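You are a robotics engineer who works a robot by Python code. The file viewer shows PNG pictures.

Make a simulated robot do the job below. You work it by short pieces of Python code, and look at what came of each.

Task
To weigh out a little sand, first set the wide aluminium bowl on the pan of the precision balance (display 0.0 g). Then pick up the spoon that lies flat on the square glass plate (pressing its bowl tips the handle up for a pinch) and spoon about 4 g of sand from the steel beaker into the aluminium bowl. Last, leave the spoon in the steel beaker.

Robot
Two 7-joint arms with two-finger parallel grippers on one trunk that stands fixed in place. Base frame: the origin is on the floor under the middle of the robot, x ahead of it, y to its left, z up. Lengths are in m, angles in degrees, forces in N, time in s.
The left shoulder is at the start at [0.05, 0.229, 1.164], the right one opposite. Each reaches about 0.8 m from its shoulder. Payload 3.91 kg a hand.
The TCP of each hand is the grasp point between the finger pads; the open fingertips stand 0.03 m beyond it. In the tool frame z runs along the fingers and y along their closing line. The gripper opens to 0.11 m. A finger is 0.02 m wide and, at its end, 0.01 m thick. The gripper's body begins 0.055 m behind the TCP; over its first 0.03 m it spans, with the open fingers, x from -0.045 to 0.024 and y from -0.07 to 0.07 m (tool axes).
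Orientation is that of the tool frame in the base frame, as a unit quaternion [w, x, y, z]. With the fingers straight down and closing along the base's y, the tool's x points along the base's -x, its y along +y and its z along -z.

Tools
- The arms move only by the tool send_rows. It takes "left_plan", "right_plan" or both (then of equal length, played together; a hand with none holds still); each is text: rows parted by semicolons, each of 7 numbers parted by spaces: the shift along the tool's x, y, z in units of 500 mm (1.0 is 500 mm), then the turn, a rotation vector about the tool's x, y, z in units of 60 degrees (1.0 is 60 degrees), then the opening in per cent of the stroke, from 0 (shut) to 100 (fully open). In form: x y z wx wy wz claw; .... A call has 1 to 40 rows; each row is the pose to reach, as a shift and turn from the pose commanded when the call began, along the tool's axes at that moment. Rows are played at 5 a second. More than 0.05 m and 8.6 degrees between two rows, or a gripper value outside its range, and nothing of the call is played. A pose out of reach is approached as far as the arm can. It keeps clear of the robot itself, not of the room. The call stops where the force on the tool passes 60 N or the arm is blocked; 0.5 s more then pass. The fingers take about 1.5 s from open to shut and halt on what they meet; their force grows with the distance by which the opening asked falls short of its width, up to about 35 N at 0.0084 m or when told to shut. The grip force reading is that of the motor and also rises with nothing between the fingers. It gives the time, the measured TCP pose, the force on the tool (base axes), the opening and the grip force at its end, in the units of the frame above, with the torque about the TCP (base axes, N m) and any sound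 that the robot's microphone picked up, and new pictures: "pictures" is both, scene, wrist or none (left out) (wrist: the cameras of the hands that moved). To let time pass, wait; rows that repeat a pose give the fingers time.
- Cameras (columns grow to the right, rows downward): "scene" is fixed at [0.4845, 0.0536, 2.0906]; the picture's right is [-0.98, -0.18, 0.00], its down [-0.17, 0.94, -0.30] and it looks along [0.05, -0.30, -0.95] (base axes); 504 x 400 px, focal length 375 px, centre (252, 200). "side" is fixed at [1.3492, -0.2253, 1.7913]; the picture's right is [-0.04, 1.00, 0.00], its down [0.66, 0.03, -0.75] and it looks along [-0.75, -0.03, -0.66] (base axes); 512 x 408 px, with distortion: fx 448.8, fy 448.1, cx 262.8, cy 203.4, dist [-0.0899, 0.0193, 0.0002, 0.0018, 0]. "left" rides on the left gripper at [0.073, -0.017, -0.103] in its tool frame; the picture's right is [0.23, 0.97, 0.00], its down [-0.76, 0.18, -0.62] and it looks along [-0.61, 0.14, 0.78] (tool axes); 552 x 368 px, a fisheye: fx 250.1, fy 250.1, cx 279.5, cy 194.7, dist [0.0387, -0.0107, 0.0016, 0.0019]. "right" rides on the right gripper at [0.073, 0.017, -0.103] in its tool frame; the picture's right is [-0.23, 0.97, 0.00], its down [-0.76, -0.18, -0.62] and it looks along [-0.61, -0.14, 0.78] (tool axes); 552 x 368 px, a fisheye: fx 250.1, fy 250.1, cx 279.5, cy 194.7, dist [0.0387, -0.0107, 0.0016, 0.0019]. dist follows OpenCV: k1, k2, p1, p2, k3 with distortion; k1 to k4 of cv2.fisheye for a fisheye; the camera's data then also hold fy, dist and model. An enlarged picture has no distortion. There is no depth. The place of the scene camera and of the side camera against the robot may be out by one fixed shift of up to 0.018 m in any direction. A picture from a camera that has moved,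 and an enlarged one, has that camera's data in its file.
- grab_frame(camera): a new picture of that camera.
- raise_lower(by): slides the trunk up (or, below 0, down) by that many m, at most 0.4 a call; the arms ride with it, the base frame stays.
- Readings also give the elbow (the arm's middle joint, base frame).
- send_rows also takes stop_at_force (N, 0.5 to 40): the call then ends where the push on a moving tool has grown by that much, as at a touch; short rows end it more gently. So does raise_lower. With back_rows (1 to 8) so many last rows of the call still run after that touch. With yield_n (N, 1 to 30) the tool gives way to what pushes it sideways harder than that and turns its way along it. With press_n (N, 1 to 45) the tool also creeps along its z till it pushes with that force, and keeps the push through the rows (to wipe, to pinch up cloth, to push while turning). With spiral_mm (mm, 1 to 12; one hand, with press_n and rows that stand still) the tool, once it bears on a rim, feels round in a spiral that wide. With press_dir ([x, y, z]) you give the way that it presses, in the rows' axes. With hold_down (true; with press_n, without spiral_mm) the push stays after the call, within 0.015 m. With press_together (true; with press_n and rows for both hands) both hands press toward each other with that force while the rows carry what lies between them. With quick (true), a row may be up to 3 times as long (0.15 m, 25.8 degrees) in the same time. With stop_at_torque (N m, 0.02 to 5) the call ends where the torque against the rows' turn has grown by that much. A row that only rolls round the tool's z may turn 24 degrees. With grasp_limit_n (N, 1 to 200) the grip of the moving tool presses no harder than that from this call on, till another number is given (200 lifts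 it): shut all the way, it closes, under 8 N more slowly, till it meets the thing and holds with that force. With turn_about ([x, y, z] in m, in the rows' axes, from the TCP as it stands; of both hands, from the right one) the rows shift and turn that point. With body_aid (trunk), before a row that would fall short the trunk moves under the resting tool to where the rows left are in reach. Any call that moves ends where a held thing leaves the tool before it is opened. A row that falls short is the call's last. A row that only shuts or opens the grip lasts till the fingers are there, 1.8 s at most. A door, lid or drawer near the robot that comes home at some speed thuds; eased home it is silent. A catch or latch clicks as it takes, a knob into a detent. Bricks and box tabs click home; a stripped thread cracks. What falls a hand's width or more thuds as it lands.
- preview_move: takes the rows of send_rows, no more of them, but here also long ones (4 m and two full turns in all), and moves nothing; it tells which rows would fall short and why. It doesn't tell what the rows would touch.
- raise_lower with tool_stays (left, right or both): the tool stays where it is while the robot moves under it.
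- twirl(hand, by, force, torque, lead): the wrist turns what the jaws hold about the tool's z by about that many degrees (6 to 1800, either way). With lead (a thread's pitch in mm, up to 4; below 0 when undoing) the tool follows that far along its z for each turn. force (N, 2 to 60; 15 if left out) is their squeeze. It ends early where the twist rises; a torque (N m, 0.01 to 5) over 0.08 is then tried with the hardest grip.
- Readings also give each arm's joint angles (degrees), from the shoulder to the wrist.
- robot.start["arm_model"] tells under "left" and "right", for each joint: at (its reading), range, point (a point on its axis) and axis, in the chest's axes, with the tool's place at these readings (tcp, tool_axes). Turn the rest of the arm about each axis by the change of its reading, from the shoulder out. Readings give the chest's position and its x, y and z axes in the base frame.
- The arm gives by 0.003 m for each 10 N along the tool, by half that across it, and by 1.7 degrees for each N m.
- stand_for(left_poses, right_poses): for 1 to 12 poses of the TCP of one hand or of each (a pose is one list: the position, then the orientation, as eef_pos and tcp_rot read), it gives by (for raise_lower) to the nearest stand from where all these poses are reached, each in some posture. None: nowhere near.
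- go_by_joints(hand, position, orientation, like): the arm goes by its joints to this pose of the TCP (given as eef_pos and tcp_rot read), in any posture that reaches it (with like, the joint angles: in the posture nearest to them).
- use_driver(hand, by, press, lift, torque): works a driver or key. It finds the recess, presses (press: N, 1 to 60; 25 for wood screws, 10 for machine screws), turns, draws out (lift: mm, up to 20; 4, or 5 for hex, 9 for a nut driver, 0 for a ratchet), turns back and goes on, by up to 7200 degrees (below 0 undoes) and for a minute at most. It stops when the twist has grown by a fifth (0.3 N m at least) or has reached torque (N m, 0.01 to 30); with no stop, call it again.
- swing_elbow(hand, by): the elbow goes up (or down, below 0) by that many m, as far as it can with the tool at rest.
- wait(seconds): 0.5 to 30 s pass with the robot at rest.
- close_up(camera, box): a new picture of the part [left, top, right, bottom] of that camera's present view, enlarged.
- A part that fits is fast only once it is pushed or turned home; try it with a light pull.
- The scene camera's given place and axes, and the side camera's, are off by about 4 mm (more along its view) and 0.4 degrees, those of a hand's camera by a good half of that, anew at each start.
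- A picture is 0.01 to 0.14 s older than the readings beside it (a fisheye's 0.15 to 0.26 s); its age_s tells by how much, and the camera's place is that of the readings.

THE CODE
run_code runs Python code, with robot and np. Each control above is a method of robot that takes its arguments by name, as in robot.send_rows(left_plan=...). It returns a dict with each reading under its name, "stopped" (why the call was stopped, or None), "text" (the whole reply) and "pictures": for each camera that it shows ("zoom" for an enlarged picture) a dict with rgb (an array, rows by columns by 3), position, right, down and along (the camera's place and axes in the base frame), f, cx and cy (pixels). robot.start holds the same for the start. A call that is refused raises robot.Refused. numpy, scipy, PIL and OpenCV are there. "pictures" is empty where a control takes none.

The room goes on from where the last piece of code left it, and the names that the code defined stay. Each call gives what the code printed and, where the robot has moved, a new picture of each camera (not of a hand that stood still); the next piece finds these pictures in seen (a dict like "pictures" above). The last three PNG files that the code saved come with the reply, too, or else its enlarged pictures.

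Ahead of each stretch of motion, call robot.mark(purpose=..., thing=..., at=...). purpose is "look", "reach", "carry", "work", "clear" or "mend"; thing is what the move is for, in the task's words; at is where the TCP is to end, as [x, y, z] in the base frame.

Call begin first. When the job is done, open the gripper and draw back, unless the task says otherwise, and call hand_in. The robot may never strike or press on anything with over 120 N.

Request:
begin()

```text
The code runs in /workdir/runs/start0.
t: 0.0
left_eef_pos: [0.4166, 0.0159, 1.3037]
left_tcp_rot: [0.0, 0.0, 1.0, 0.0]
left_force: [-0.6, 0.0, 0.3]
left_ft_torque: [-0.01, 0.0, 0.0]
left_width: 0.11
left_grip_force: 0.1
left_joint angles: [128.2, 8.0, -83.2, 64.4, -58.4, 115.2, -114.0]
left_elbow: [0.292, 0.2524, 1.3573]
right_eef_pos: [0.3725, -0.3233, 1.3199]
right_tcp_rot: [0.0, 0.001, 1.0, 0.0]
right_force: [-0.6, -1.0, -0.4]
right_ft_torque: [0.01, 0.02, -0.02]
right_width: 0.1101
right_grip_force: 0.0
right_joint angles: [-11.0, 139.1, 37.3, 83.4, 138.6, -108.8, 23.7]
right_elbow: [0.1133, -0.4247, 1.4]
trunk travel left (down, up): [-0.384, 0.119]
chest position: [-0.0007, -0.0006, 1.1655]
chest axes: [[1.0, -0.0004, 0.0], [0.0004, 1.0, 0.0], [0.0, 0.0, 1.0]]
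at 0 s; pictures: scene, right, left, side
```

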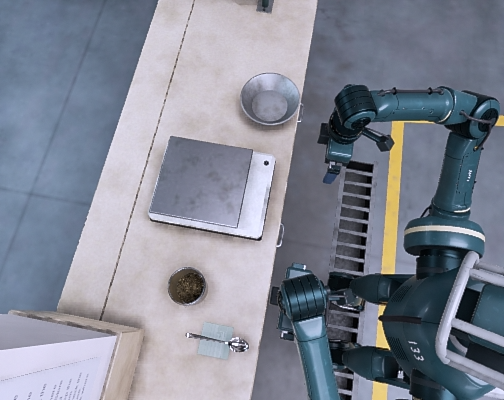

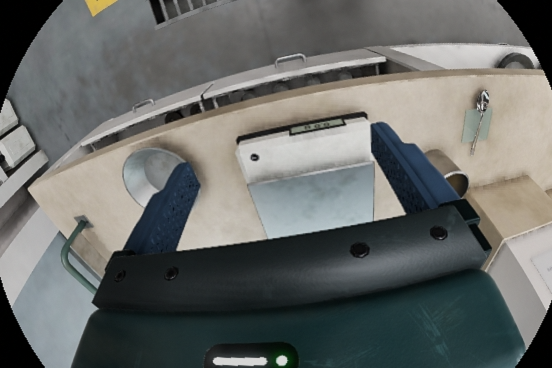

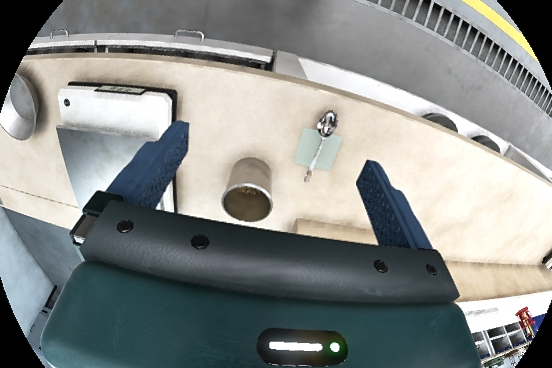

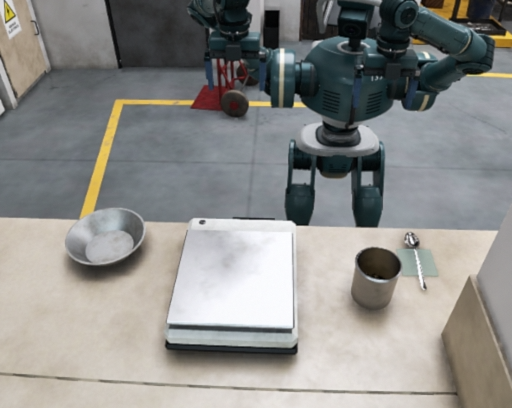

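```python
import json, cv2
from PIL import Image
print(robot.start.keys())
print(robot.start['arm_model'])
for k,p in robot.start['pictures'].items():
    print(k,{a:(b if a!='rgb' else b.shape) for a,b in p.items()})
r=robot.close_up(camera='scene',box=[160,255,270,365]); z1=r['pictures']['zoom']
print({a:(b if a!='rgb' else b.shape) for a,b in z1.items()})
r=robot.close_up(camera='side',box=[340,215,450,325]); z2=r['pictures']['zoom']
r=robot.close_up(camera='left',box=[280,100,370,190]); z3=r['pictures']['zoom']
```

```text
dict_keys(['stopped', 'text', 't', 'left_eef_pos', 'left_tcp_rot', 'left_force', 'left_ft_torque', 'left_width', 'left_grip_force', 'left_joint angles', 'left_elbow', 'right_eef_pos', 'right_tcp_rot', 'right_force', 'right_ft_torque', 'right_width', 'right_grip_force', 'right_joint angles', 'right_elbow', 'trunk travel left (down, up)', 'chest position', 'chest axes', 'pictures', 'arm_model'])
{'left': {'at': [128.17, 8.05, -83.18, 64.44, -58.35, 115.16, -113.99], 'range': [[-66.0, 170.0], [-23.0, 147.0], [-147.0, 147.0], [2.0, 144.0], [-164.0, 164.0], [-115.0, 115.0], [-172.0, 172.0]], 'point': [[0.05, 0.1646, 0.0], [0.05, 0.229, 0.0], [0.1224, 0.242, 0.0569], [0.292, 0.2527, 0.1933], [0.3411, 0.1844, 0.2436], [0.4163, 0.0158, 0.3305], [0.4163, 0.0158, 0.2755]], 'axis': [[0.0, -1.0, 0.0], [-0.6179, 0.0, 0.7862], [-0.7785, -0.14, -0.6119], [0.6266, -0.1175, -0.7704], [-0.3684, 0.8265, -0.4257], [0.9134, 0.407, -0.0002], [-0.0001, 0.0006, 1.0]], 'slides': [False, False, False, False, False, False, False], 'tcp': [0.4163, 0.0157, 0.1405], 'tool_axes': [[-1.0, -0.0004, -0.0001], [-0.0004, 1.0, -0.0006], [0.0001, -0.0006, -1.0]]}, 'right': {'at': [-10.97, 139.09, 37.28, 83.42, 138.55, -108.78, 23.68], 'range': [[-66.0, 170.0], [-23.0, 147.0], [-147.0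, 147.0], [2.0, 144.0], [-164.0, 164.0], [-115.0, 115.0], [-172.0, 172.0]], 'point': [[0.05, -0.1646, 0.0], [0.05, -0.229, 0.0], [0.0634, -0.2899, 0.069], [0.1117, -0.4228, 0.2348], [0.1959, -0.4004, 0.2798], [0.3728, -0.323, 0.3454], [0.3728, -0.323, 0.2904]], 'axis': [[0.0, -1.0, 0.0], [-0.9817, 0.0, 0.1903], [0.1438, -0.6548, 0.742], [-0.4956, 0.6013, 0.6268], [0.8674, 0.3798, 0.3215], [0.4011, -0.9161, 0.0001], [-0.0005, -0.0003, -1.0]], 'slides': [False, False, False, False, False, False, False], 'tcp': [0.3727, -0.323, 0.1554], 'tool_axes': [[-1.0, 0.0006, 0.0005], [0.0006, 1.0, -0.0003], [-0.0005, -0.0003, -1.0]]}}
scene {'position': array([0.4845, 0.0536, 2.0906]), 'right': array([-0.9837, -0.1797,  0.    ]), 'down': array([-0.1714,  0.9381, -0.3009]), 'along': array([ 0.0541, -0.296 , -0.9537]), 'f': 374.7, 'cx': 252.0, 'cy': 200.0, 'age_s': 0.071, 'rgb': (400, 504, 3)}
right {'position': array([ 0.2984, -0.3048,  1.4217]), 'right': array([ 2.284e-01,  9.736e-01, -3.000e-04]), 'down': array([ 0.7622, -0.1786,  0.6222]), 'along': array([ 0.6058, -0.1423, -0.7828]), 'f': 250.1, 'cx': 279.5, 'cy': 194.7, 'fy': 250.1, 'dist': array([ 0.0387, -0.0107,  0.0016,  0.0019]), 'model': 'fisheye', 'age_s': 0.183, 'rgb': (368, 552, 3)}
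left {'position': array([ 0.3434, -0.0017,  1.4083]), 'right': array([-2.267e-01,  9.739e-01, -3.000e-04]), 'down': array([0.7619, 0.1774, 0.623 ]), 'along': array([ 0.6069,  0.141 , -0.7822]), 'f': 250.1, 'cx': 279.5, 'cy': 194.7, 'fy': 250.1, 'dist': array([ 0.0387, -0.0107,  0.0016,  0.0019]), 'model': 'fisheye', 'age_s': 0.191, 'rgb': (368, 552, 3)}
side {'position': array([ 1.3492, -0.2253,  1.7913]), 'right': array([-0.0403,  0.9992,  0.    ]), 'down': array([ 0.6585,  0.0265, -0.7521]), 'along': array([-0.7515, -0.0303, -0.659 ]), 'f': 448.8, 'cx': 262.8, 'cy': 203.4, 'fy': 448.1, 'dist': array([-0.0899,  0.0193,  0.0002,  0.0018,  0.    ]), 'model': 'radial', 'age_s': 0.12, 'rgb': (408, 512, 3)}
{'position': array([0.4845, 0.0536, 2.0906]), 'right': array([-0.9837, -0.1797,  0.    ]), 'down': array([-0.1714,  0.9381, -0.3009]), 'along': array([ 0.0541, -0.296 , -0.9537]), 'f': 1362.4, 'cx': 386.5, 'cy': -200.0, 'age_s': 0.071, 'rgb': (400, 504, 3)}
at 0 s; pictures: 002_zoom.png, 003_zoom.png, 004_zoom.png
```

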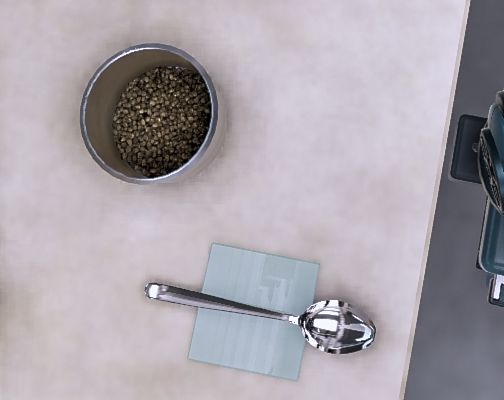

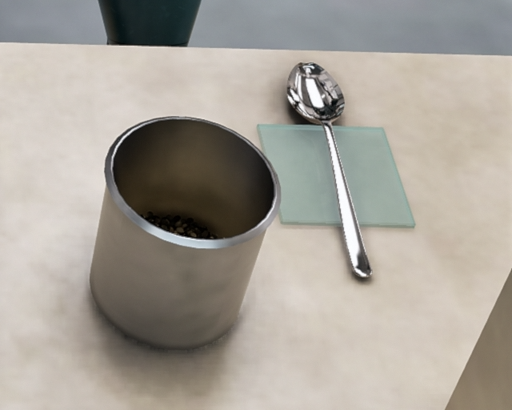

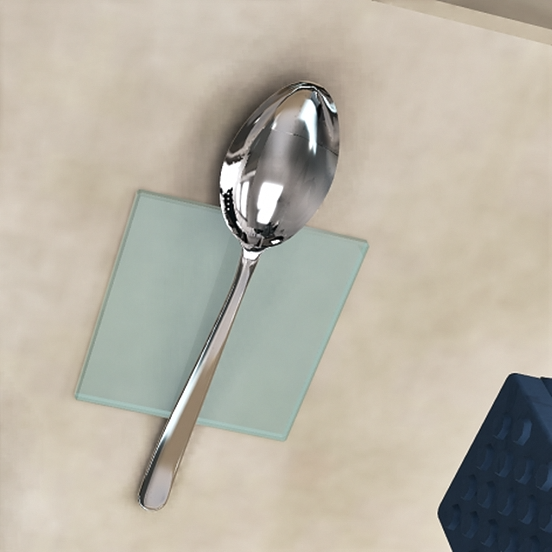

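```python
from scipy.spatial.transform import Rotation as Rot
from scipy.optimize import least_squares
def camR(p): return np.stack([p['right'],p['down'],p['along']],1).astype(float)
def Kof(p): return np.array([[p['f'],0,p['cx']],[0,p.get('fy',p['f']),p['cy']],[0,0,1.]])
def ray(p,u,v):
    pt=np.array([[[u,v]]],float)
    m=p.get('model')
    if m=='fisheye': n=cv2.fisheye.undistortPoints(pt,Kof(p),np.array(p['dist'],float))[0,0]
    elif m=='radial': n=cv2.undistortPoints(pt,Kof(p),np.array(p['dist'],float))[0,0]
    else: n=np.array([(u-p['cx'])/p['f'],(v-p['cy'])/p.get('fy',p['f'])])
    d=camR(p)@np.array([n[0],n[1],1.]); return np.array(p['position'],float),d/np.linalg.norm(d)
def proj(p,X):
    X=np.atleast_2d(np.array(X,float)); c=(X-np.array(p['position']))@camR(p)
    m=p.get('model')
    if m=='fisheye': uv=cv2.fisheye.projectPoints(c[None],np.zeros(3),np.zeros(3),Kof(p),np.array(p['dist'],float))[0][0]
    elif m=='radial': uv=cv2.projectPoints(c,np.zeros(3),np.zeros(3),Kof(p),np.array(p['dist'],float))[0][:,0]
    else: uv=np.stack([p['f']*c[:,0]/c[:,2]+p['cx'],p.get('fy',p['f'])*c[:,1]/c[:,2]+p['cy']],1)
    return uv
def onz(p,u,v,z):
    o,d=ray(p,u,v); return o+d*(z-o[2])/d[2]
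def tri(obs):
    A=np.zeros((3,3));b=np.zeros(3);rs=[]
    for p,u,v in obs:
        o,d=ray(p,u,v);M=np.eye(3)-np.outer(d,d);A+=M;b+=M@o;rs.append((o,M))
    X=np.linalg.solve(A,b); return X,[round(float(np.linalg.norm(M@(X-o)))*1000,1) for o,M in rs]
def zoom(cam,box):
    return robot.close_up(camera=cam,box=[int(b) for b in box])['pictures']['zoom']
def save(img,name,s=1):
    im=Image.fromarray(np.ascontiguousarray(img))
    if s!=1: im=im.resize((int(im.width*s),int(im.height*s)),Image.LANCZOS)
    im.save(name)
np.set_printoptions(precision=4,suppress=True,linewidth=160)
print({a:(b if a!='rgb' else b.shape) for a,b in z3.items()})
# plate corners
c={'near -y':[(z1,319,263),(z2,257,124),(z3,136,190)],
'near +y':[(z1,297,380),(z2,383,127),(z3,369,241)],
'far +y':[(z1,188,358),(z2,415,224),(z3,286,439)],
'far -y':[(z1,213,243),(z3,74,398)],
'handle end':[(z1,145,290),(z2,364,279),(z3,150,510)],
'tip':[(z1,376,333),(z2,305,62),(z3,311,82)],
'neck':[(z1,298,320),(z2,327,124),(z3,251,254)]}
for k,o in c.items():
    print(k,tri(o), tri(o[:2])[0], tri([o[0],o[-1]])[0])
s1=zoom('scene',[230,60,315,135]); s2=zoom('side',[55,195,155,280]); s3=zoom('right',[105,130,205,220])
```

```text
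{'position': array([ 0.3434, -0.0017,  1.4083]), 'right': array([-0.2267,  0.9739, -0.0003]), 'down': array([0.7619, 0.1774, 0.623 ]), 'along': array([ 0.6069,  0.141 , -0.7822]), 'f': 1401.6, 'cx': -1.9, 'cy': 578.5, 'age_s': 0.191, 'rgb': (552, 552, 3)}
near -y (array([0.5325, 0.0914, 0.9286]), [3.1, 1.7, 1.9]) [0.5341 0.0904 0.9309] [0.5326 0.0907 0.9271]
near +y (array([0.5322, 0.1804, 0.9289]), [3.4, 2.2, 2.1]) [0.5343 0.1791 0.9318] [0.532  0.1794 0.9285]
far +y (array([0.6207, 0.1807, 0.9284]), [3.8, 2.2, 2.3]) [0.6224 0.1792 0.9312] [0.6203 0.1796 0.9284]
far -y (array([0.6203, 0.0911, 0.9288]), [2.4, 2.4]) [0.6203 0.0911 0.9288] [0.6203 0.0911 0.9288]
handle end (array([0.667 , 0.1371, 0.9269]), [3.3, 1.3, 2.2]) [0.6679 0.1358 0.9282] [0.6659 0.1362 0.929 ]
tip (array([0.4782, 0.1346, 0.9396]), [3.2, 1.5, 2.1]) [0.4795 0.1334 0.9408] [0.4772 0.133  0.9447]
neck (array([0.541 , 0.1363, 0.9403]), [3.3, 2.2, 1.5]) [0.5419 0.1354 0.9414] [0.5398 0.1346 0.9439]
at 0 s; pictures: 005_zoom.png, 006_zoom.png, 007_zoom.png
```

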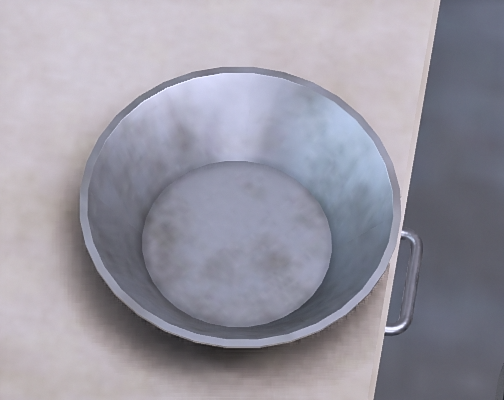

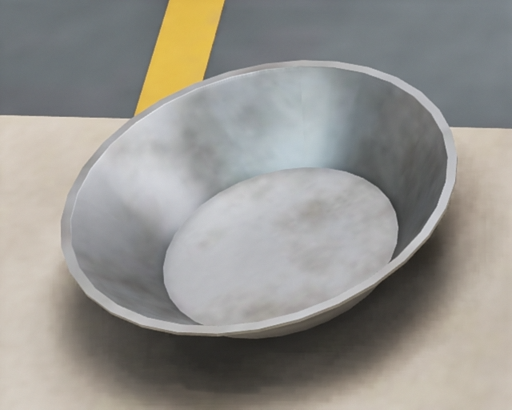

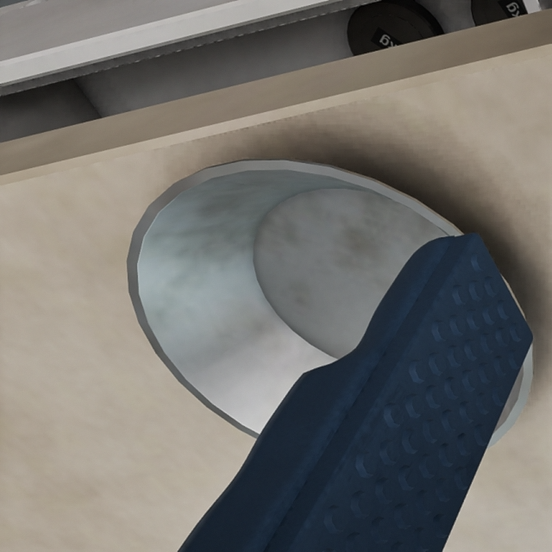

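```python
b1=zoom('scene',[135,120,295,250]); b2=zoom('side',[140,205,330,365]); b3=zoom('right',[225,95,385,245])
for k,p in dict(b1=b1,b2=b2,b3=b3).items(): save(p['rgb'],k+'.png',2)
```

```text
at 0 s; pictures: b1.png, b2.png, b3.png
```

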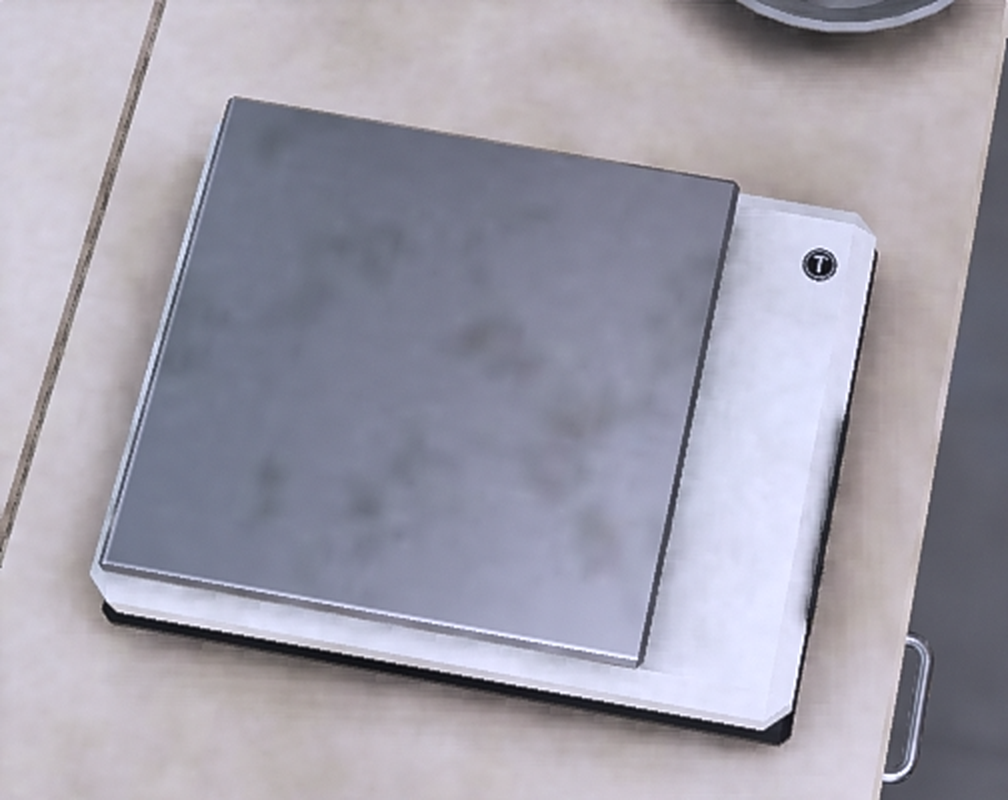

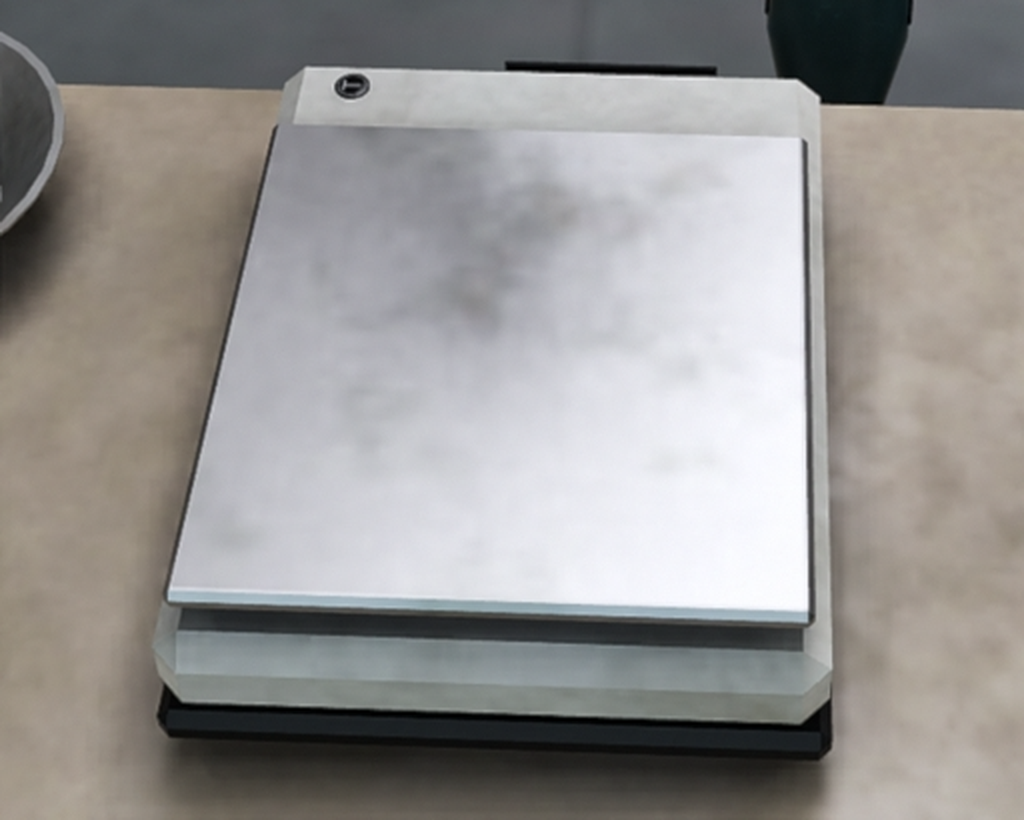

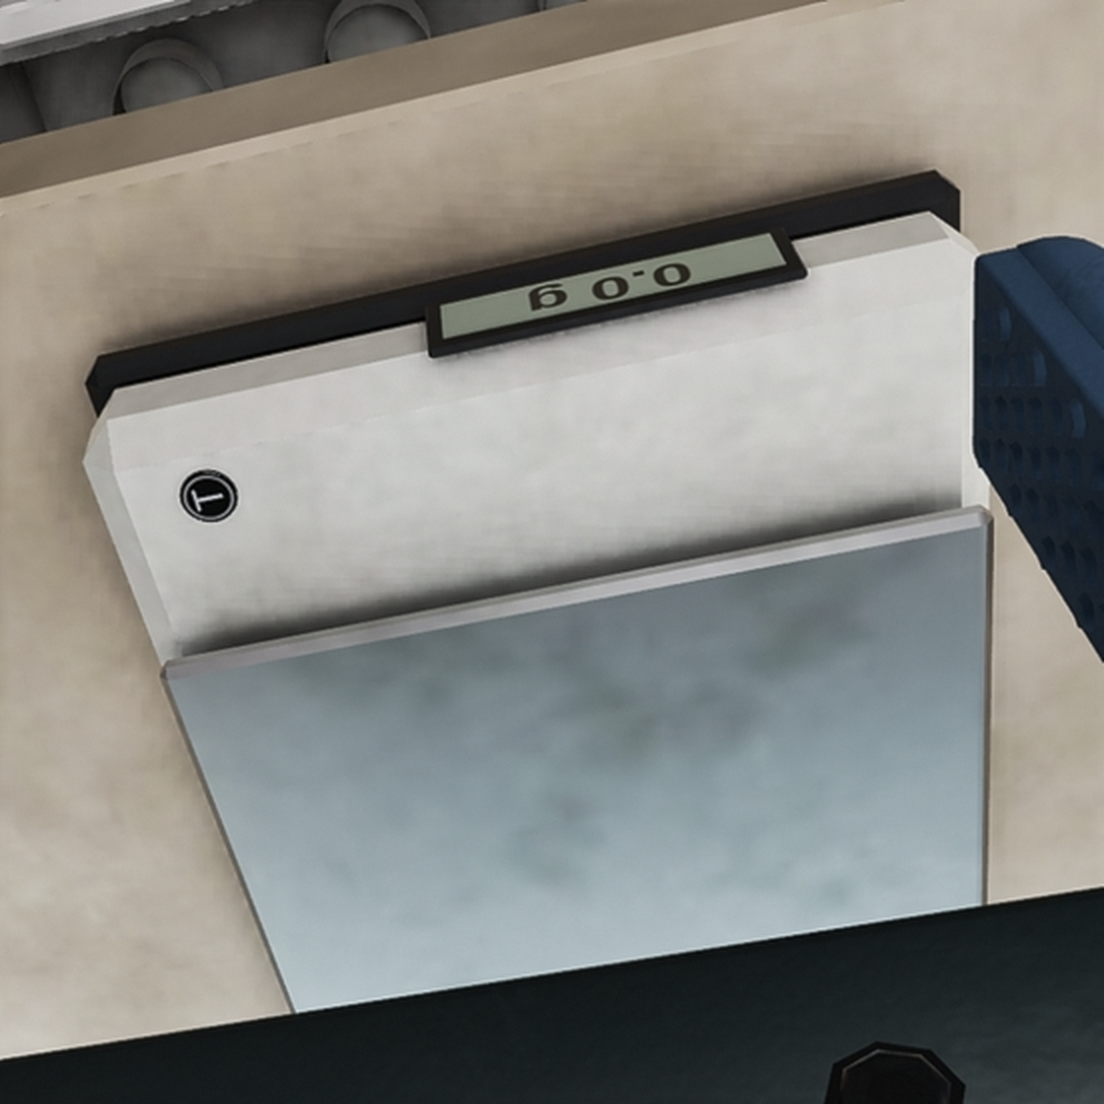

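```python
c={'pan near -y':[(b1,736/2,185/2),(b2,277/2,126/2),(b3,168/2,678/2)],
'pan near +y':[(b1,637/2,657/2),(b2,802/2,139/2),(b3,985/2,524/2)],
'pan far +y':[(b1,106/2,561/2),(b2,808/2,612/2)],
'pan far -y':[(b1,234/2,99/2),(b2,170/2,589/2)],
'T':[(b1,820/2,264/2),(b2,352/2,86/2),(b3,209/2,496/2)]}
for k,o in c.items():
    print(k,tri(o), tri(o[:2])[0], tri([o[0],o[-1]])[0], tri([o[1],o[-1]])[0] if len(o)>2 else '')
def fitcircle(obs,x0):
    def res(q):
        return [np.linalg.norm(onz(p,u,v,q[2])[:2]-q[:2])-q[3] for p,pts in obs for u,v in pts]
    s=least_squares(res,x0); return s.x,np.round(np.array(res(s.x))*1000,1)
print('rim outer',fitcircle([(s1,[(80,210),(240,67),(402,205),(240,348),(120,115),(355,110),(122,302),(360,300)]),(s2,[(61,240),(310,60),(457,160),(220,336),(150,108),(410,88),(380,283),(110,310)]),(s3,[(127,265),(245,160),(170,186),(350,172),(165,365),(240,430)])],[0.55,-0.55,0.98,0.09]))
print('bottom',fitcircle([(s1,[(142,243),(237,161),(332,243),(237,327)]),(s2,[(163,272),(310,168),(398,228),(220,193)]),(s3,[(253,245),(330,188),(290,328)])],[0.55,-0.55,0.93,0.05]))
k3=zoom('left',[205,145,290,230])
print('beaker rim',fitcircle([(z1,[(80,112),(150,43),(218,112),(150,183)]),(z2,[(105,170),(175,116),(281,195),(205,247)])],[0.65,0.02,1.02,0.05]))
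print('beaker base',fitcircle([(z2,[(90,280),(110,322),(170,349),(225,335)]),(z1,[(227,125),(210,165)])],[0.65,0.02,0.925,0.05]))
k1=zoom('scene',[160,260,215,310]); k2=zoom('side',[340,240,415,315])
```

```text
pan near -y (array([ 0.5742, -0.4388,  1.0188]), [2.5, 2.7, 4.5]) [ 0.5727 -0.442   1.0166] [ 0.5714 -0.4348  1.0256] [ 0.5756 -0.438   1.0184]
pan near +y (array([ 0.5745, -0.1858,  1.0219]), [3.5, 1.5, 3.5]) [ 0.5751 -0.1876  1.0212] [ 0.5722 -0.1859  1.0272] [ 0.5745 -0.1838  1.0205]
pan far +y (array([ 0.8371, -0.1881,  1.0181]), [2.7, 2.7]) [ 0.8371 -0.1881  1.0181] [ 0.8371 -0.1881  1.0181] 
pan far -y (array([ 0.8364, -0.4419,  1.0168]), [1.0, 1.0]) [ 0.8364 -0.4419  1.0168] [ 0.8364 -0.4419  1.0168] 
T (array([ 0.5246, -0.4115,  0.9995]), [2.3, 2.1, 4.2]) [ 0.524  -0.414   0.9985] [ 0.5227 -0.4084  1.0055] [ 0.5252 -0.4105  0.9988]
rim outer (array([ 0.5527, -0.6652,  0.9697,  0.1033]), array([-0.7,  0.6,  1.4,  0.1, -1.2,  1.1,  0. , -0.9,  3. ,  3.4, -0.9,  1.2,  3. , -0.8, -0. ,  0.9, -4.1, -0.7, -2.6,  1.5, -3.3, -1.2]))
bottom (array([ 0.5525, -0.6652,  0.9238,  0.0625]), array([ 0.2,  0.6,  1.1,  0.1,  3.2,  0.7, -0.8,  2.3, -4.2,  0.1, -3.3]))
beaker rim (array([0.6782, 0.0045, 1.0326, 0.0524]), array([-1.3,  1.9,  1.4, -2.5, -2.1, -0.4,  2.7,  0.5]))
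beaker base (array([0.6789, 0.0068, 0.9267, 0.0487]), array([-0.5, -0. , -0.1,  0.4,  1.3, -1.1]))
at 0 s; pictures: 011_zoom.png, 012_zoom.png, 013_zoom.png
```

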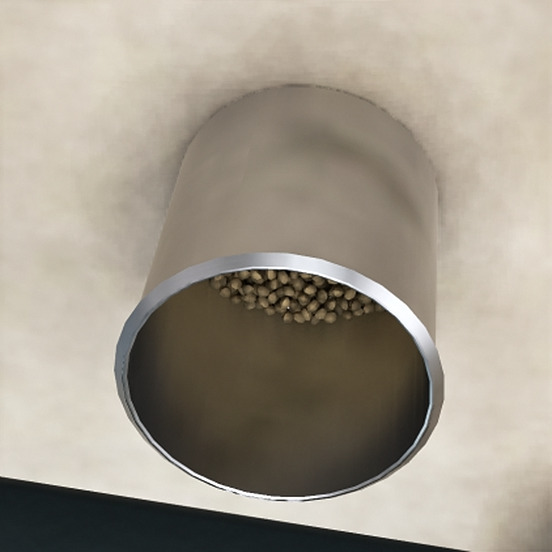

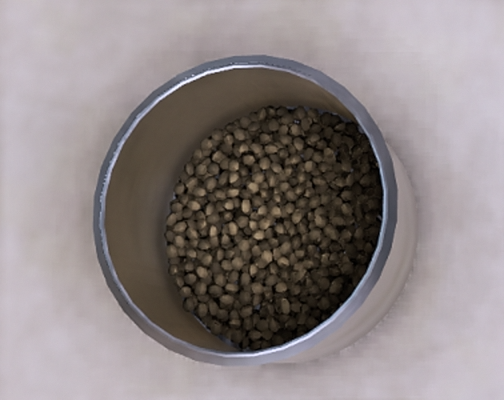

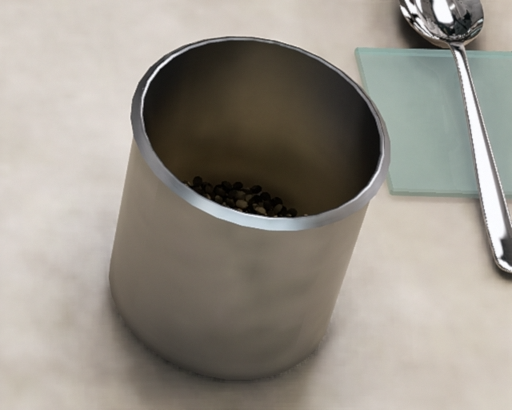

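```python
h1=zoom('side',[190,0,300,100]); h2=zoom('side',[345,20,455,125]); h3=zoom('scene',[0,280,160,400])
for k,p in dict(h1=h1,h2=h2,h3=h3).items(): save(np.clip((p['rgb']/255.)**0.6*255,0,255).astype(np.uint8),k+'.png',2)
def oncyl(p,u,v,c,r):
    o,d=ray(p,u,v); a=d[:2]@d[:2]; b=2*d[:2]@(o[:2]-c); cc=(o[:2]-c)@(o[:2]-c)-r*r
    t=(-b+np.sqrt(b*b-4*a*cc))/(2*a); return o+t*d
print(fitcircle([(k1,[(93,210),(245,55),(398,210),(245,365)]),(k2,[(131,115),(230,36),(391,155),(280,230)]),(k3,[(113,368),(275,252),(445,375),(285,501)])],[0.65,0.02,1.02,0.05]))
print(oncyl(k3,300,322,np.array([0.678,0.005]),0.047), oncyl(k2,235,183,np.array([0.678,0.005]),0.047), oncyl(k1,175,190,np.array([0.678,0.003]),0.047))
```

```text
(array([0.6769, 0.0061, 1.03  , 0.0527]), array([ 0.1,  3.6,  0.1, -4.1, -1. ,  0.5,  1.8,  0. , -2.6, -0.1,  2.6, -0.9]))
[0.7242 0.0138 0.9375] [0.6328 0.0178 0.9433] [ 0.7244 -0.0043  0.9264]
at 0 s; pictures: h1.png, h2.png, h3.png
```

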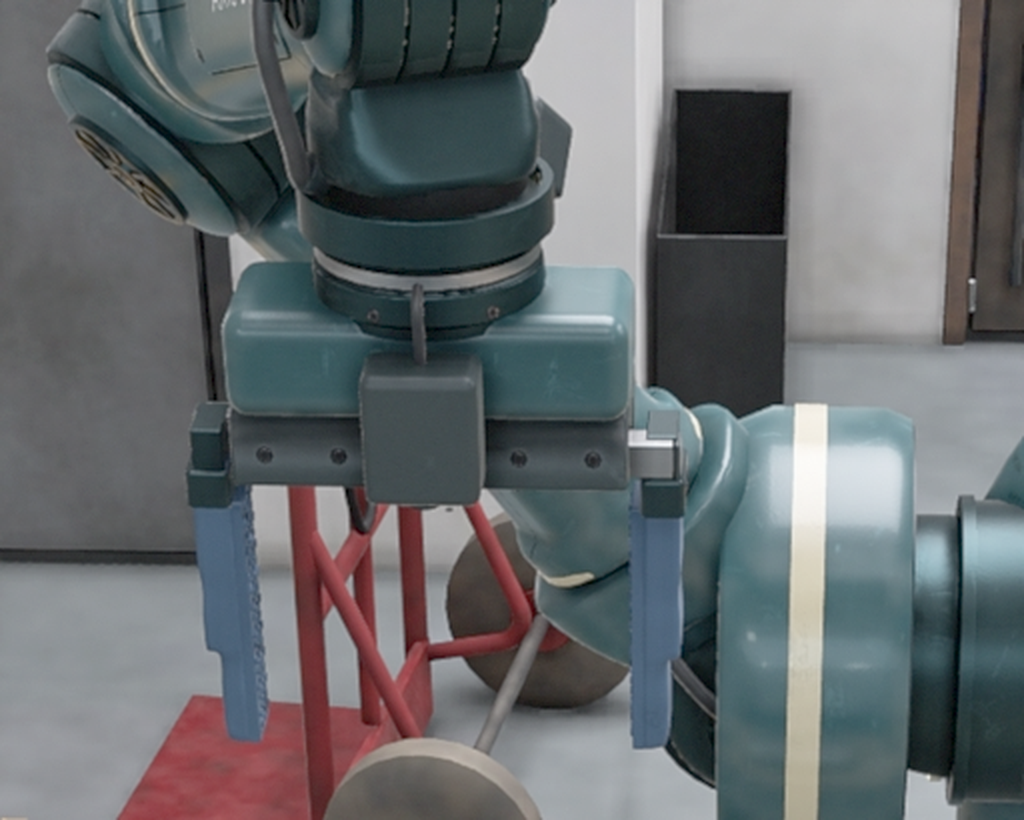

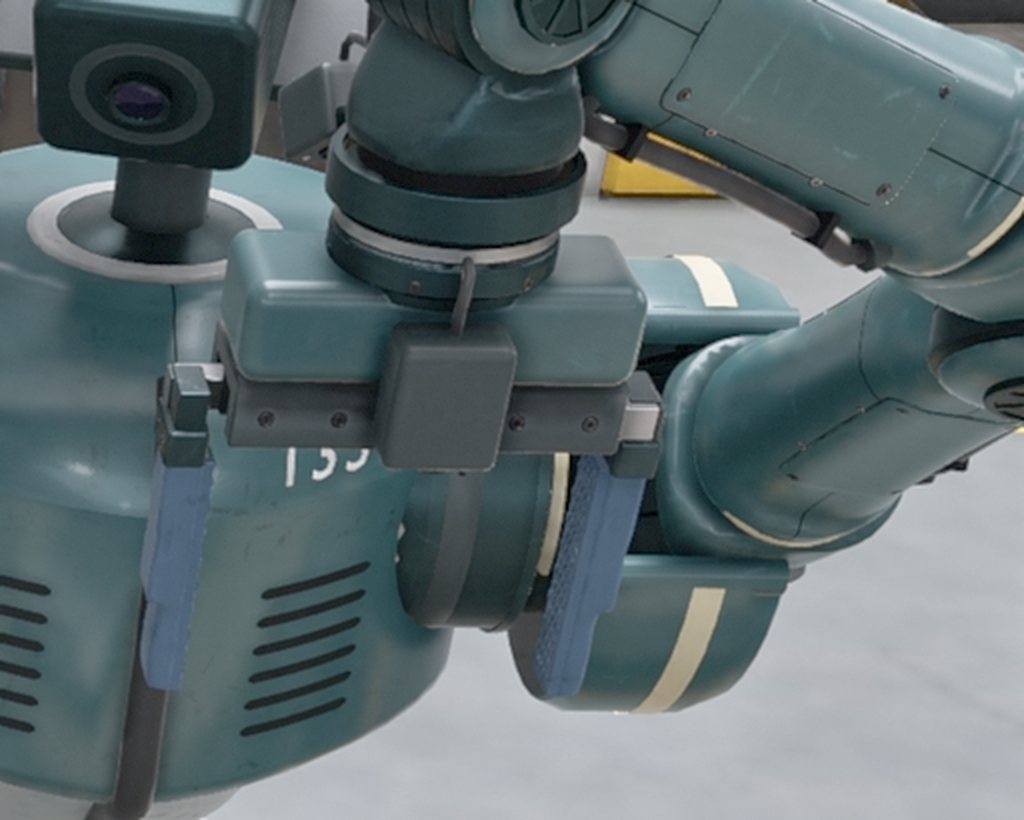

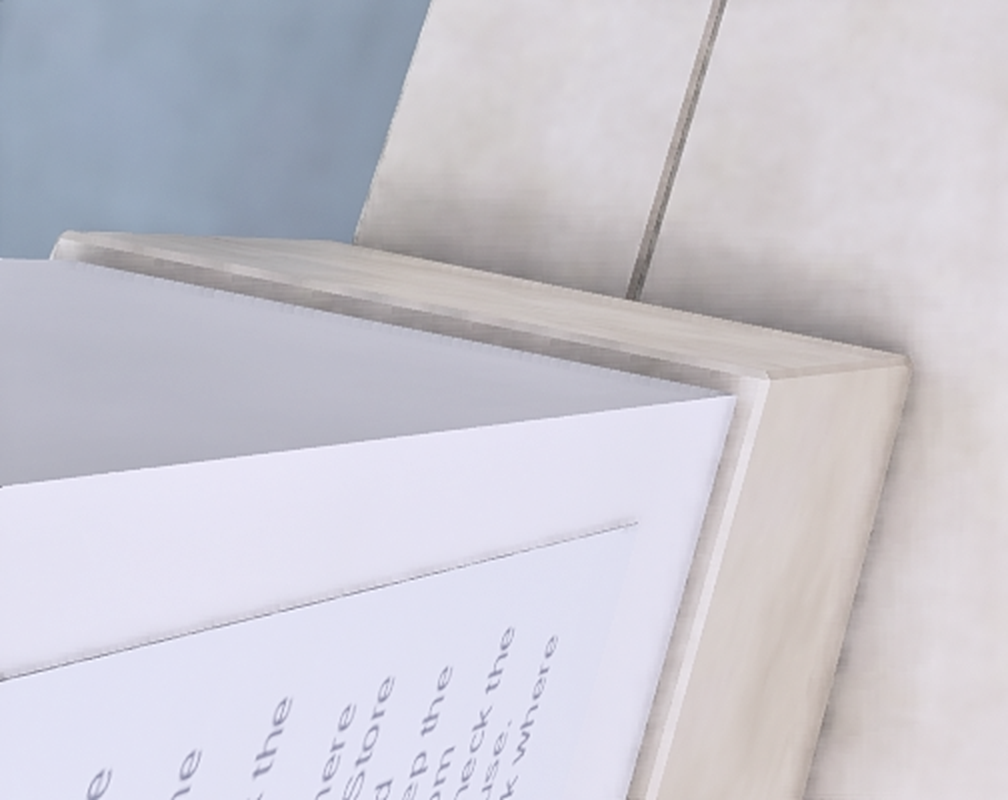

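```python
p1=zoom('scene',[178,312,262,379]); p2=zoom('side',[372,226,457,294]); p3=zoom('left',[280,100,370,190])
for k,p in dict(p1=p1,p2=p2,p3=p3).items(): save(p['rgb'],k+'.png',2)
S=robot.start['pictures']
print('box base corner',onz(h3,908/2,358/2,0.924), 'top',tri([(h3,768/2,378/2),(S['side'],472,275)]))
print(proj(h1,[[0.3825,-0.3233-0.055,1.2899],[0.3825,-0.3233+0.055,1.2899]])*2)
print(proj(h2,[[0.4266,0.0159-0.055,1.2737],[0.4266,0.0159+0.055,1.2737]])*2)
```

```text
box base corner [0.791  0.1427 0.924 ] top (array([0.7891, 0.1479, 1.1325]), [4.8, 4.8])
[[278.0026 761.4876]
 [643.6252 768.4546]]
[[194.3063 714.2214]
 [553.7481 721.4467]]
at 0 s; pictures: p1.png, p2.png, p3.png
```

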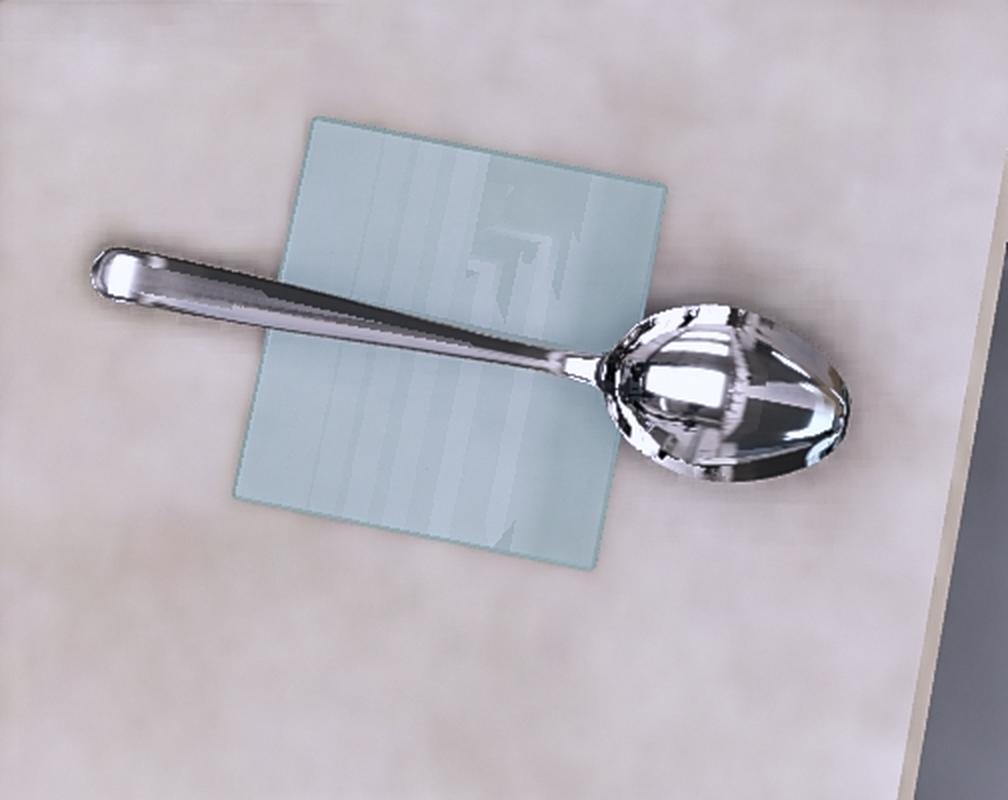

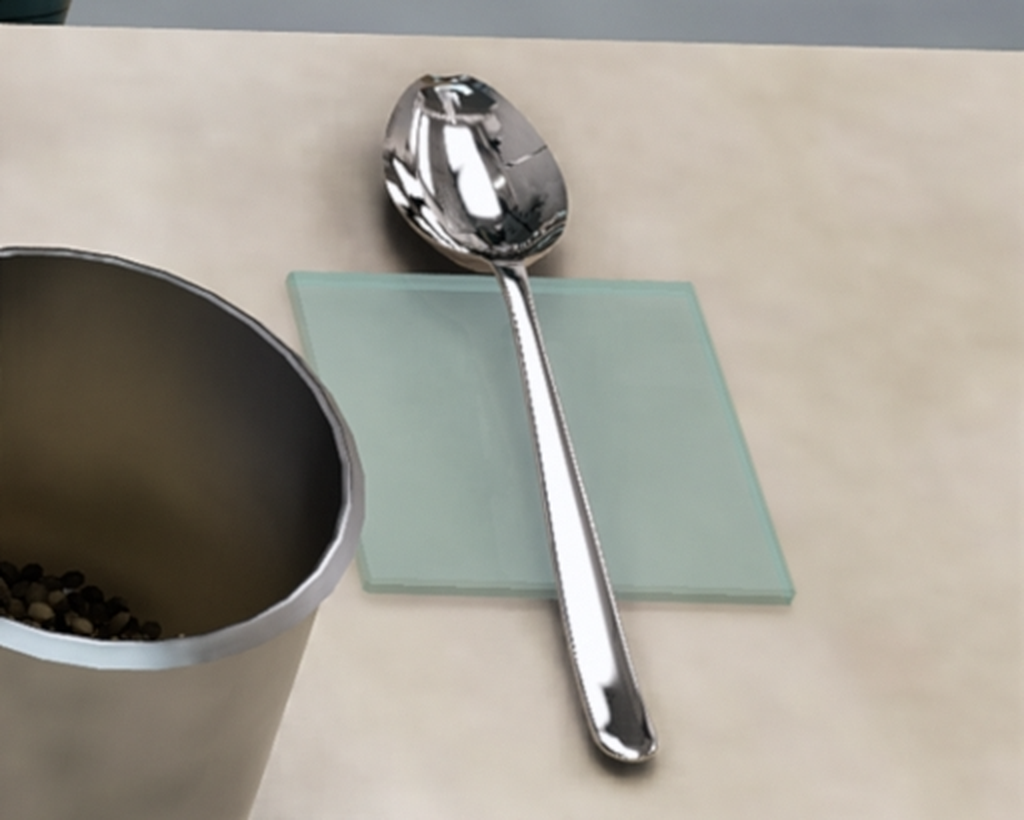

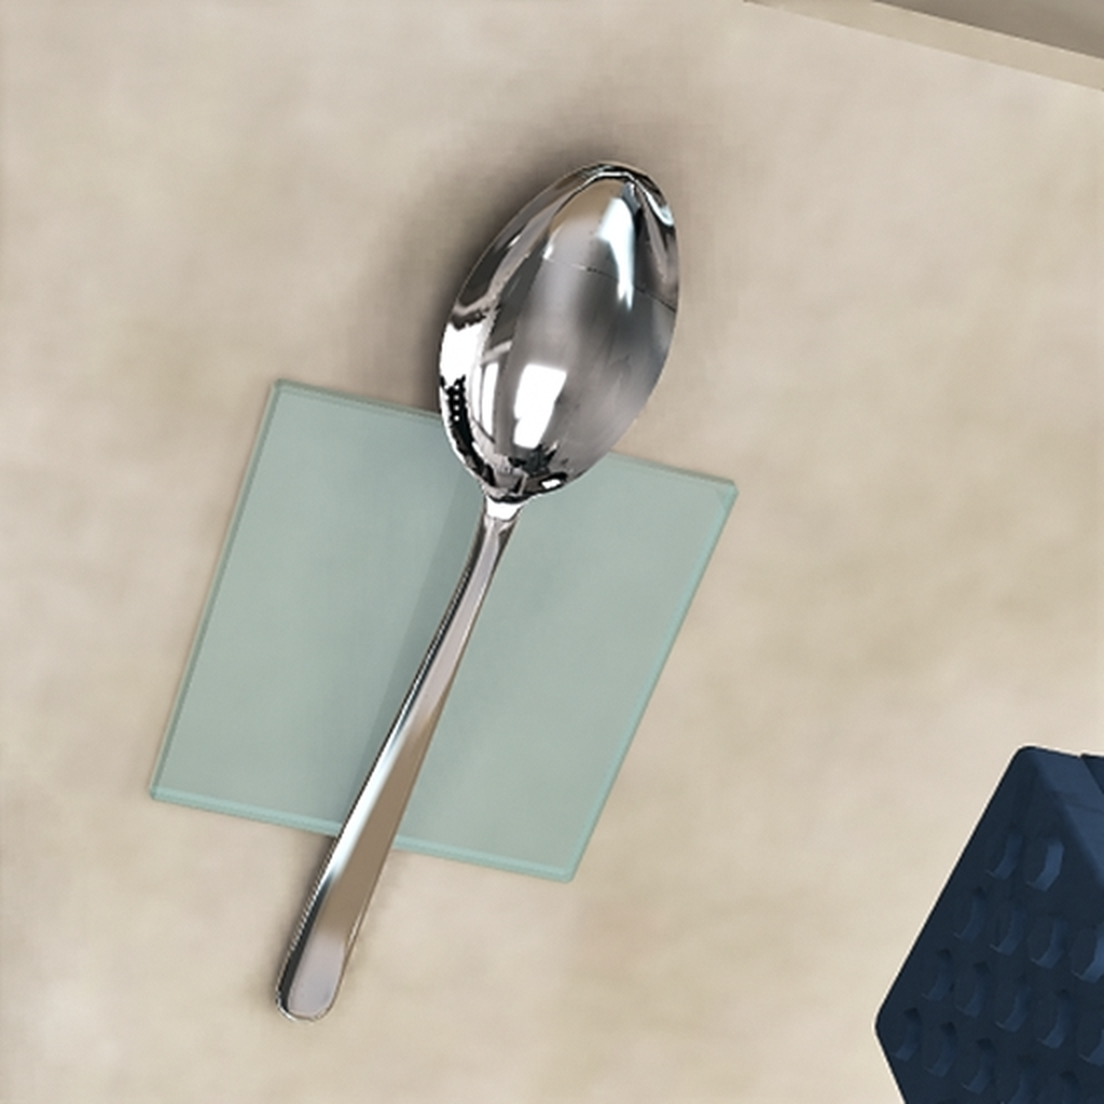

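```python
for p in (z1,s1,b1,k1,p1,h3,S['scene']): p['cam']='scene'
for p in (z2,s2,b2,k2,p2,h1,h2,S['side']): p['cam']='side'
for p in (z3,k3,p3,S['left']): p['cam']='left'
for p in (s3,b3,S['right']): p['cam']='right'
def zoom(cam,box):
    p=robot.close_up(camera=cam,box=[int(b) for b in box])['pictures']['zoom']; p['cam']=cam; return p
CAL={k:np.zeros(6) for k in ('scene','side','left','right')}; CAL['shift']=np.zeros(3)
def fix(p,cal=None):
    cal=cal or CAL; c=cal[p['cam']]; R=camR(p); q=dict(p)
    q['position']=np.array(p['position'])+R@c[:3]+(cal['shift'] if p['cam'] in('scene','side') else 0)
    R2=R@Rot.from_rotvec(c[3:]).as_matrix(); q['right'],q['down'],q['along']=R2.T; return q
# observations in 2x picture pixels
def o2(p,u,v): return (p,u/2-0.25,v/2-0.25)
PTS={'pl1':[o2(p1,667,186),o2(p2,289,271),o2(p3,275,379)],
'pl2':[o2(p1,595,570),o2(p2,692,282),o2(p3,738,485)],
'pl3':[o2(p1,233,497),o2(p2,795,594),o2(p3,571,882)],
'pl4':[o2(p1,313,116),o2(p2,366,582),o2(p3,150,798)],
'pan1':[o2(b1,736,185),o2(b2,277,126),o2(b3,172,680)],
'pan2':[o2(b1,637,657),o2(b2,802,139),o2(b3,983,526)],
'pan3':[o2(b1,106,561),o2(b2,808,612)],
'pan4':[o2(b1,234,99),o2(b2,170,589)],
'T':[o2(b1,820,264),o2(b2,352,85),o2(b3,208,497)],
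'hend':[o2(p1,90,270),o2(p2,630,760),o2(p3,300,1021)],
'tip':[o2(p1,851,411),o2(p2,443,74),o2(p3,622,165)]}
KNOWN=[(np.array([0.3825,-0.3783,1.2899]),o2(h1,264,741)),(np.array([0.3825,-0.2683,1.2899]),o2(h1,631,747)),
(np.array([0.4266,-0.0391,1.2737]),o2(h2,183,689)),(np.array([0.4266,0.0709,1.2737]),o2(h2,543,697))]
def bundle():
    names=list(PTS); X0=np.array([tri(PTS[n])[0] for n in names])
    def unpack(x):
        cal={k:x[6*i:6*i+6] for i,k in enumerate(('scene','side','left','right'))}; cal['shift']=x[24:27]; return cal,x[27:].reshape(-1,3)
    def rr(cal,X,ob):
        p,u,v=ob;o,d=ray(fix(p,cal),u,v); e=np.cross(d,X-o); return e/(0.0003+0.0004*np.linalg.norm(X-o))
    def res(x):
        cal,X=unpack(x); r=[]
        for n,Xi in zip(names,X):
            for ob in PTS[n]: r+=list(rr(cal,Xi,ob))
        for Xi,ob in KNOWN: r+=list(rr(cal,Xi,ob)/1.5)
        for k in('scene','side'): r+=list(cal[k]/np.array([.003,.003,.005,.005,.005,.005]))
        for k in('left','right'): r+=list(cal[k]/np.array([.0016,.0016,.0025,.003,.003,.003]))
        r+=list(cal['shift']/0.008); return np.array(r)
    s=least_squares(res,np.r_[np.zeros(27),X0.ravel()],x_scale=0.001); cal,X=unpack(s.x)
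    CAL.update(cal); print('cost',s.cost)
    for k in cal: print(k,cal[k]*1000)
    out={}
    for n,Xi in zip(names,X): out[n]=Xi; print(n,Xi,tri([(fix(p),u,v) for p,u,v in PTS[n]])[1])
    return out
W=bundle()
print('rim outer',fitcircle([(fix(s1),[(80,210),(240,67),(402,205),(240,348),(120,115),(355,110),(122,302),(360,300)]),(fix(s2),[(61,240),(310,60),(457,160),(220,336),(150,108),(410,88),(380,283),(110,310)]),(fix(s3),[(127,265),(245,160),(170,186),(350,172),(165,365),(240,430)])],[0.55,-0.55,0.98,0.09]))
print('bottom',fitcircle([(fix(s1),[(142,243),(237,161),(332,243),(237,327)]),(fix(s2),[(163,272),(310,168),(398,228),(220,193)]),(fix(s3),[(253,245),(330,188),(290,328)])],[0.55,-0.55,0.93,0.05]))
print('beaker',fitcircle([(fix(k1),[(93,210),(245,55),(398,210),(245,365)]),(fix(k2),[(131,115),(230,36),(391,155),(280,230)]),(fix(k3),[(113,368),(275,252),(445,375),(285,501)])],[0.65,0.02,1.02,0.05]))
print('beaker base',fitcircle([(fix(z2),[(90,280),(110,322),(170,349),(225,335)]),(fix(z1),[(227,125),(210,165)]),(fix(k3),[(300,83),(215,115),(400,125)])],[0.65,0.02,0.925,0.05]))
```

```text
cost 9.817567251830981
scene [-0.8006  1.4225 -4.6105  1.54   -0.5078 -4.3196]
side [-1.0516  0.9028  2.9976 -2.4837 -1.5416  1.8559]
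left [ 0.6307  0.5041  0.5971 -1.0224  1.1665  0.3533]
right [-0.8818  0.1425  0.1941 -0.236  -1.8361  0.8655]
shift [ 1.9903  6.4727 -1.6743]
pl1 [0.5346 0.0964 0.9211] [0.3, 0.4, 0.6]
pl2 [0.5346 0.1861 0.9214] [0.1, 0.2, 0.3]
pl3 [0.6243 0.1863 0.922 ] [0.1, 0.1, 0.1]
pl4 [0.6246 0.0966 0.922 ] [0.2, 0.2, 0.0]
pan1 [ 0.5781 -0.4369  1.0144] [0.7, 0.8, 0.7]
pan2 [ 0.5785 -0.183   1.0156] [0.6, 0.6, 0.1]
pan3 [ 0.8416 -0.1826  1.0148] [0.5, 0.5]
pan4 [ 0.8418 -0.4362  1.0158] [0.2, 0.2]
T [ 0.5275 -0.4104  0.9941] [0.6, 0.3, 0.5]
hend [0.6703 0.1418 0.9229] [0.5, 0.7, 0.3]
tip [0.4805 0.1398 0.9317] [0.8, 0.3, 0.5]
rim outer (array([ 0.5569, -0.6631,  0.9669,  0.1046]), array([-0.2, -1.5, -0.7,  0.8, -1.9, -1.5,  1.2, -1.6, -0.8,  0.4, -0.1,  0.4, -1.4, -1.8,  1. , -1.6,  2.2,  0.8,  1.5, -0.2,  2.5,  2.3]))
bottom (array([ 0.557 , -0.6636,  0.9195,  0.0641]), array([ 0.1, -1.5, -1. ,  0.1, -0.9, -0.2,  0.1, -0.4,  1.8,  0.3,  1.7]))
beaker (array([0.6808, 0.0104, 1.0256, 0.053 ]), array([ 0. , -0.1,  0.2, -0.2, -0.2, -0.2,  0.2, -0.1,  0.5, -0.1,  0.1, -0.1]))
beaker base (array([0.6809, 0.0106, 0.9185, 0.0484]), array([-0.1, -0.1, -0.3,  0.5, -0.3,  0.3,  1. , -0.1, -1. ]))
at 0 s; pictures: none, as the robot has not moved
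```

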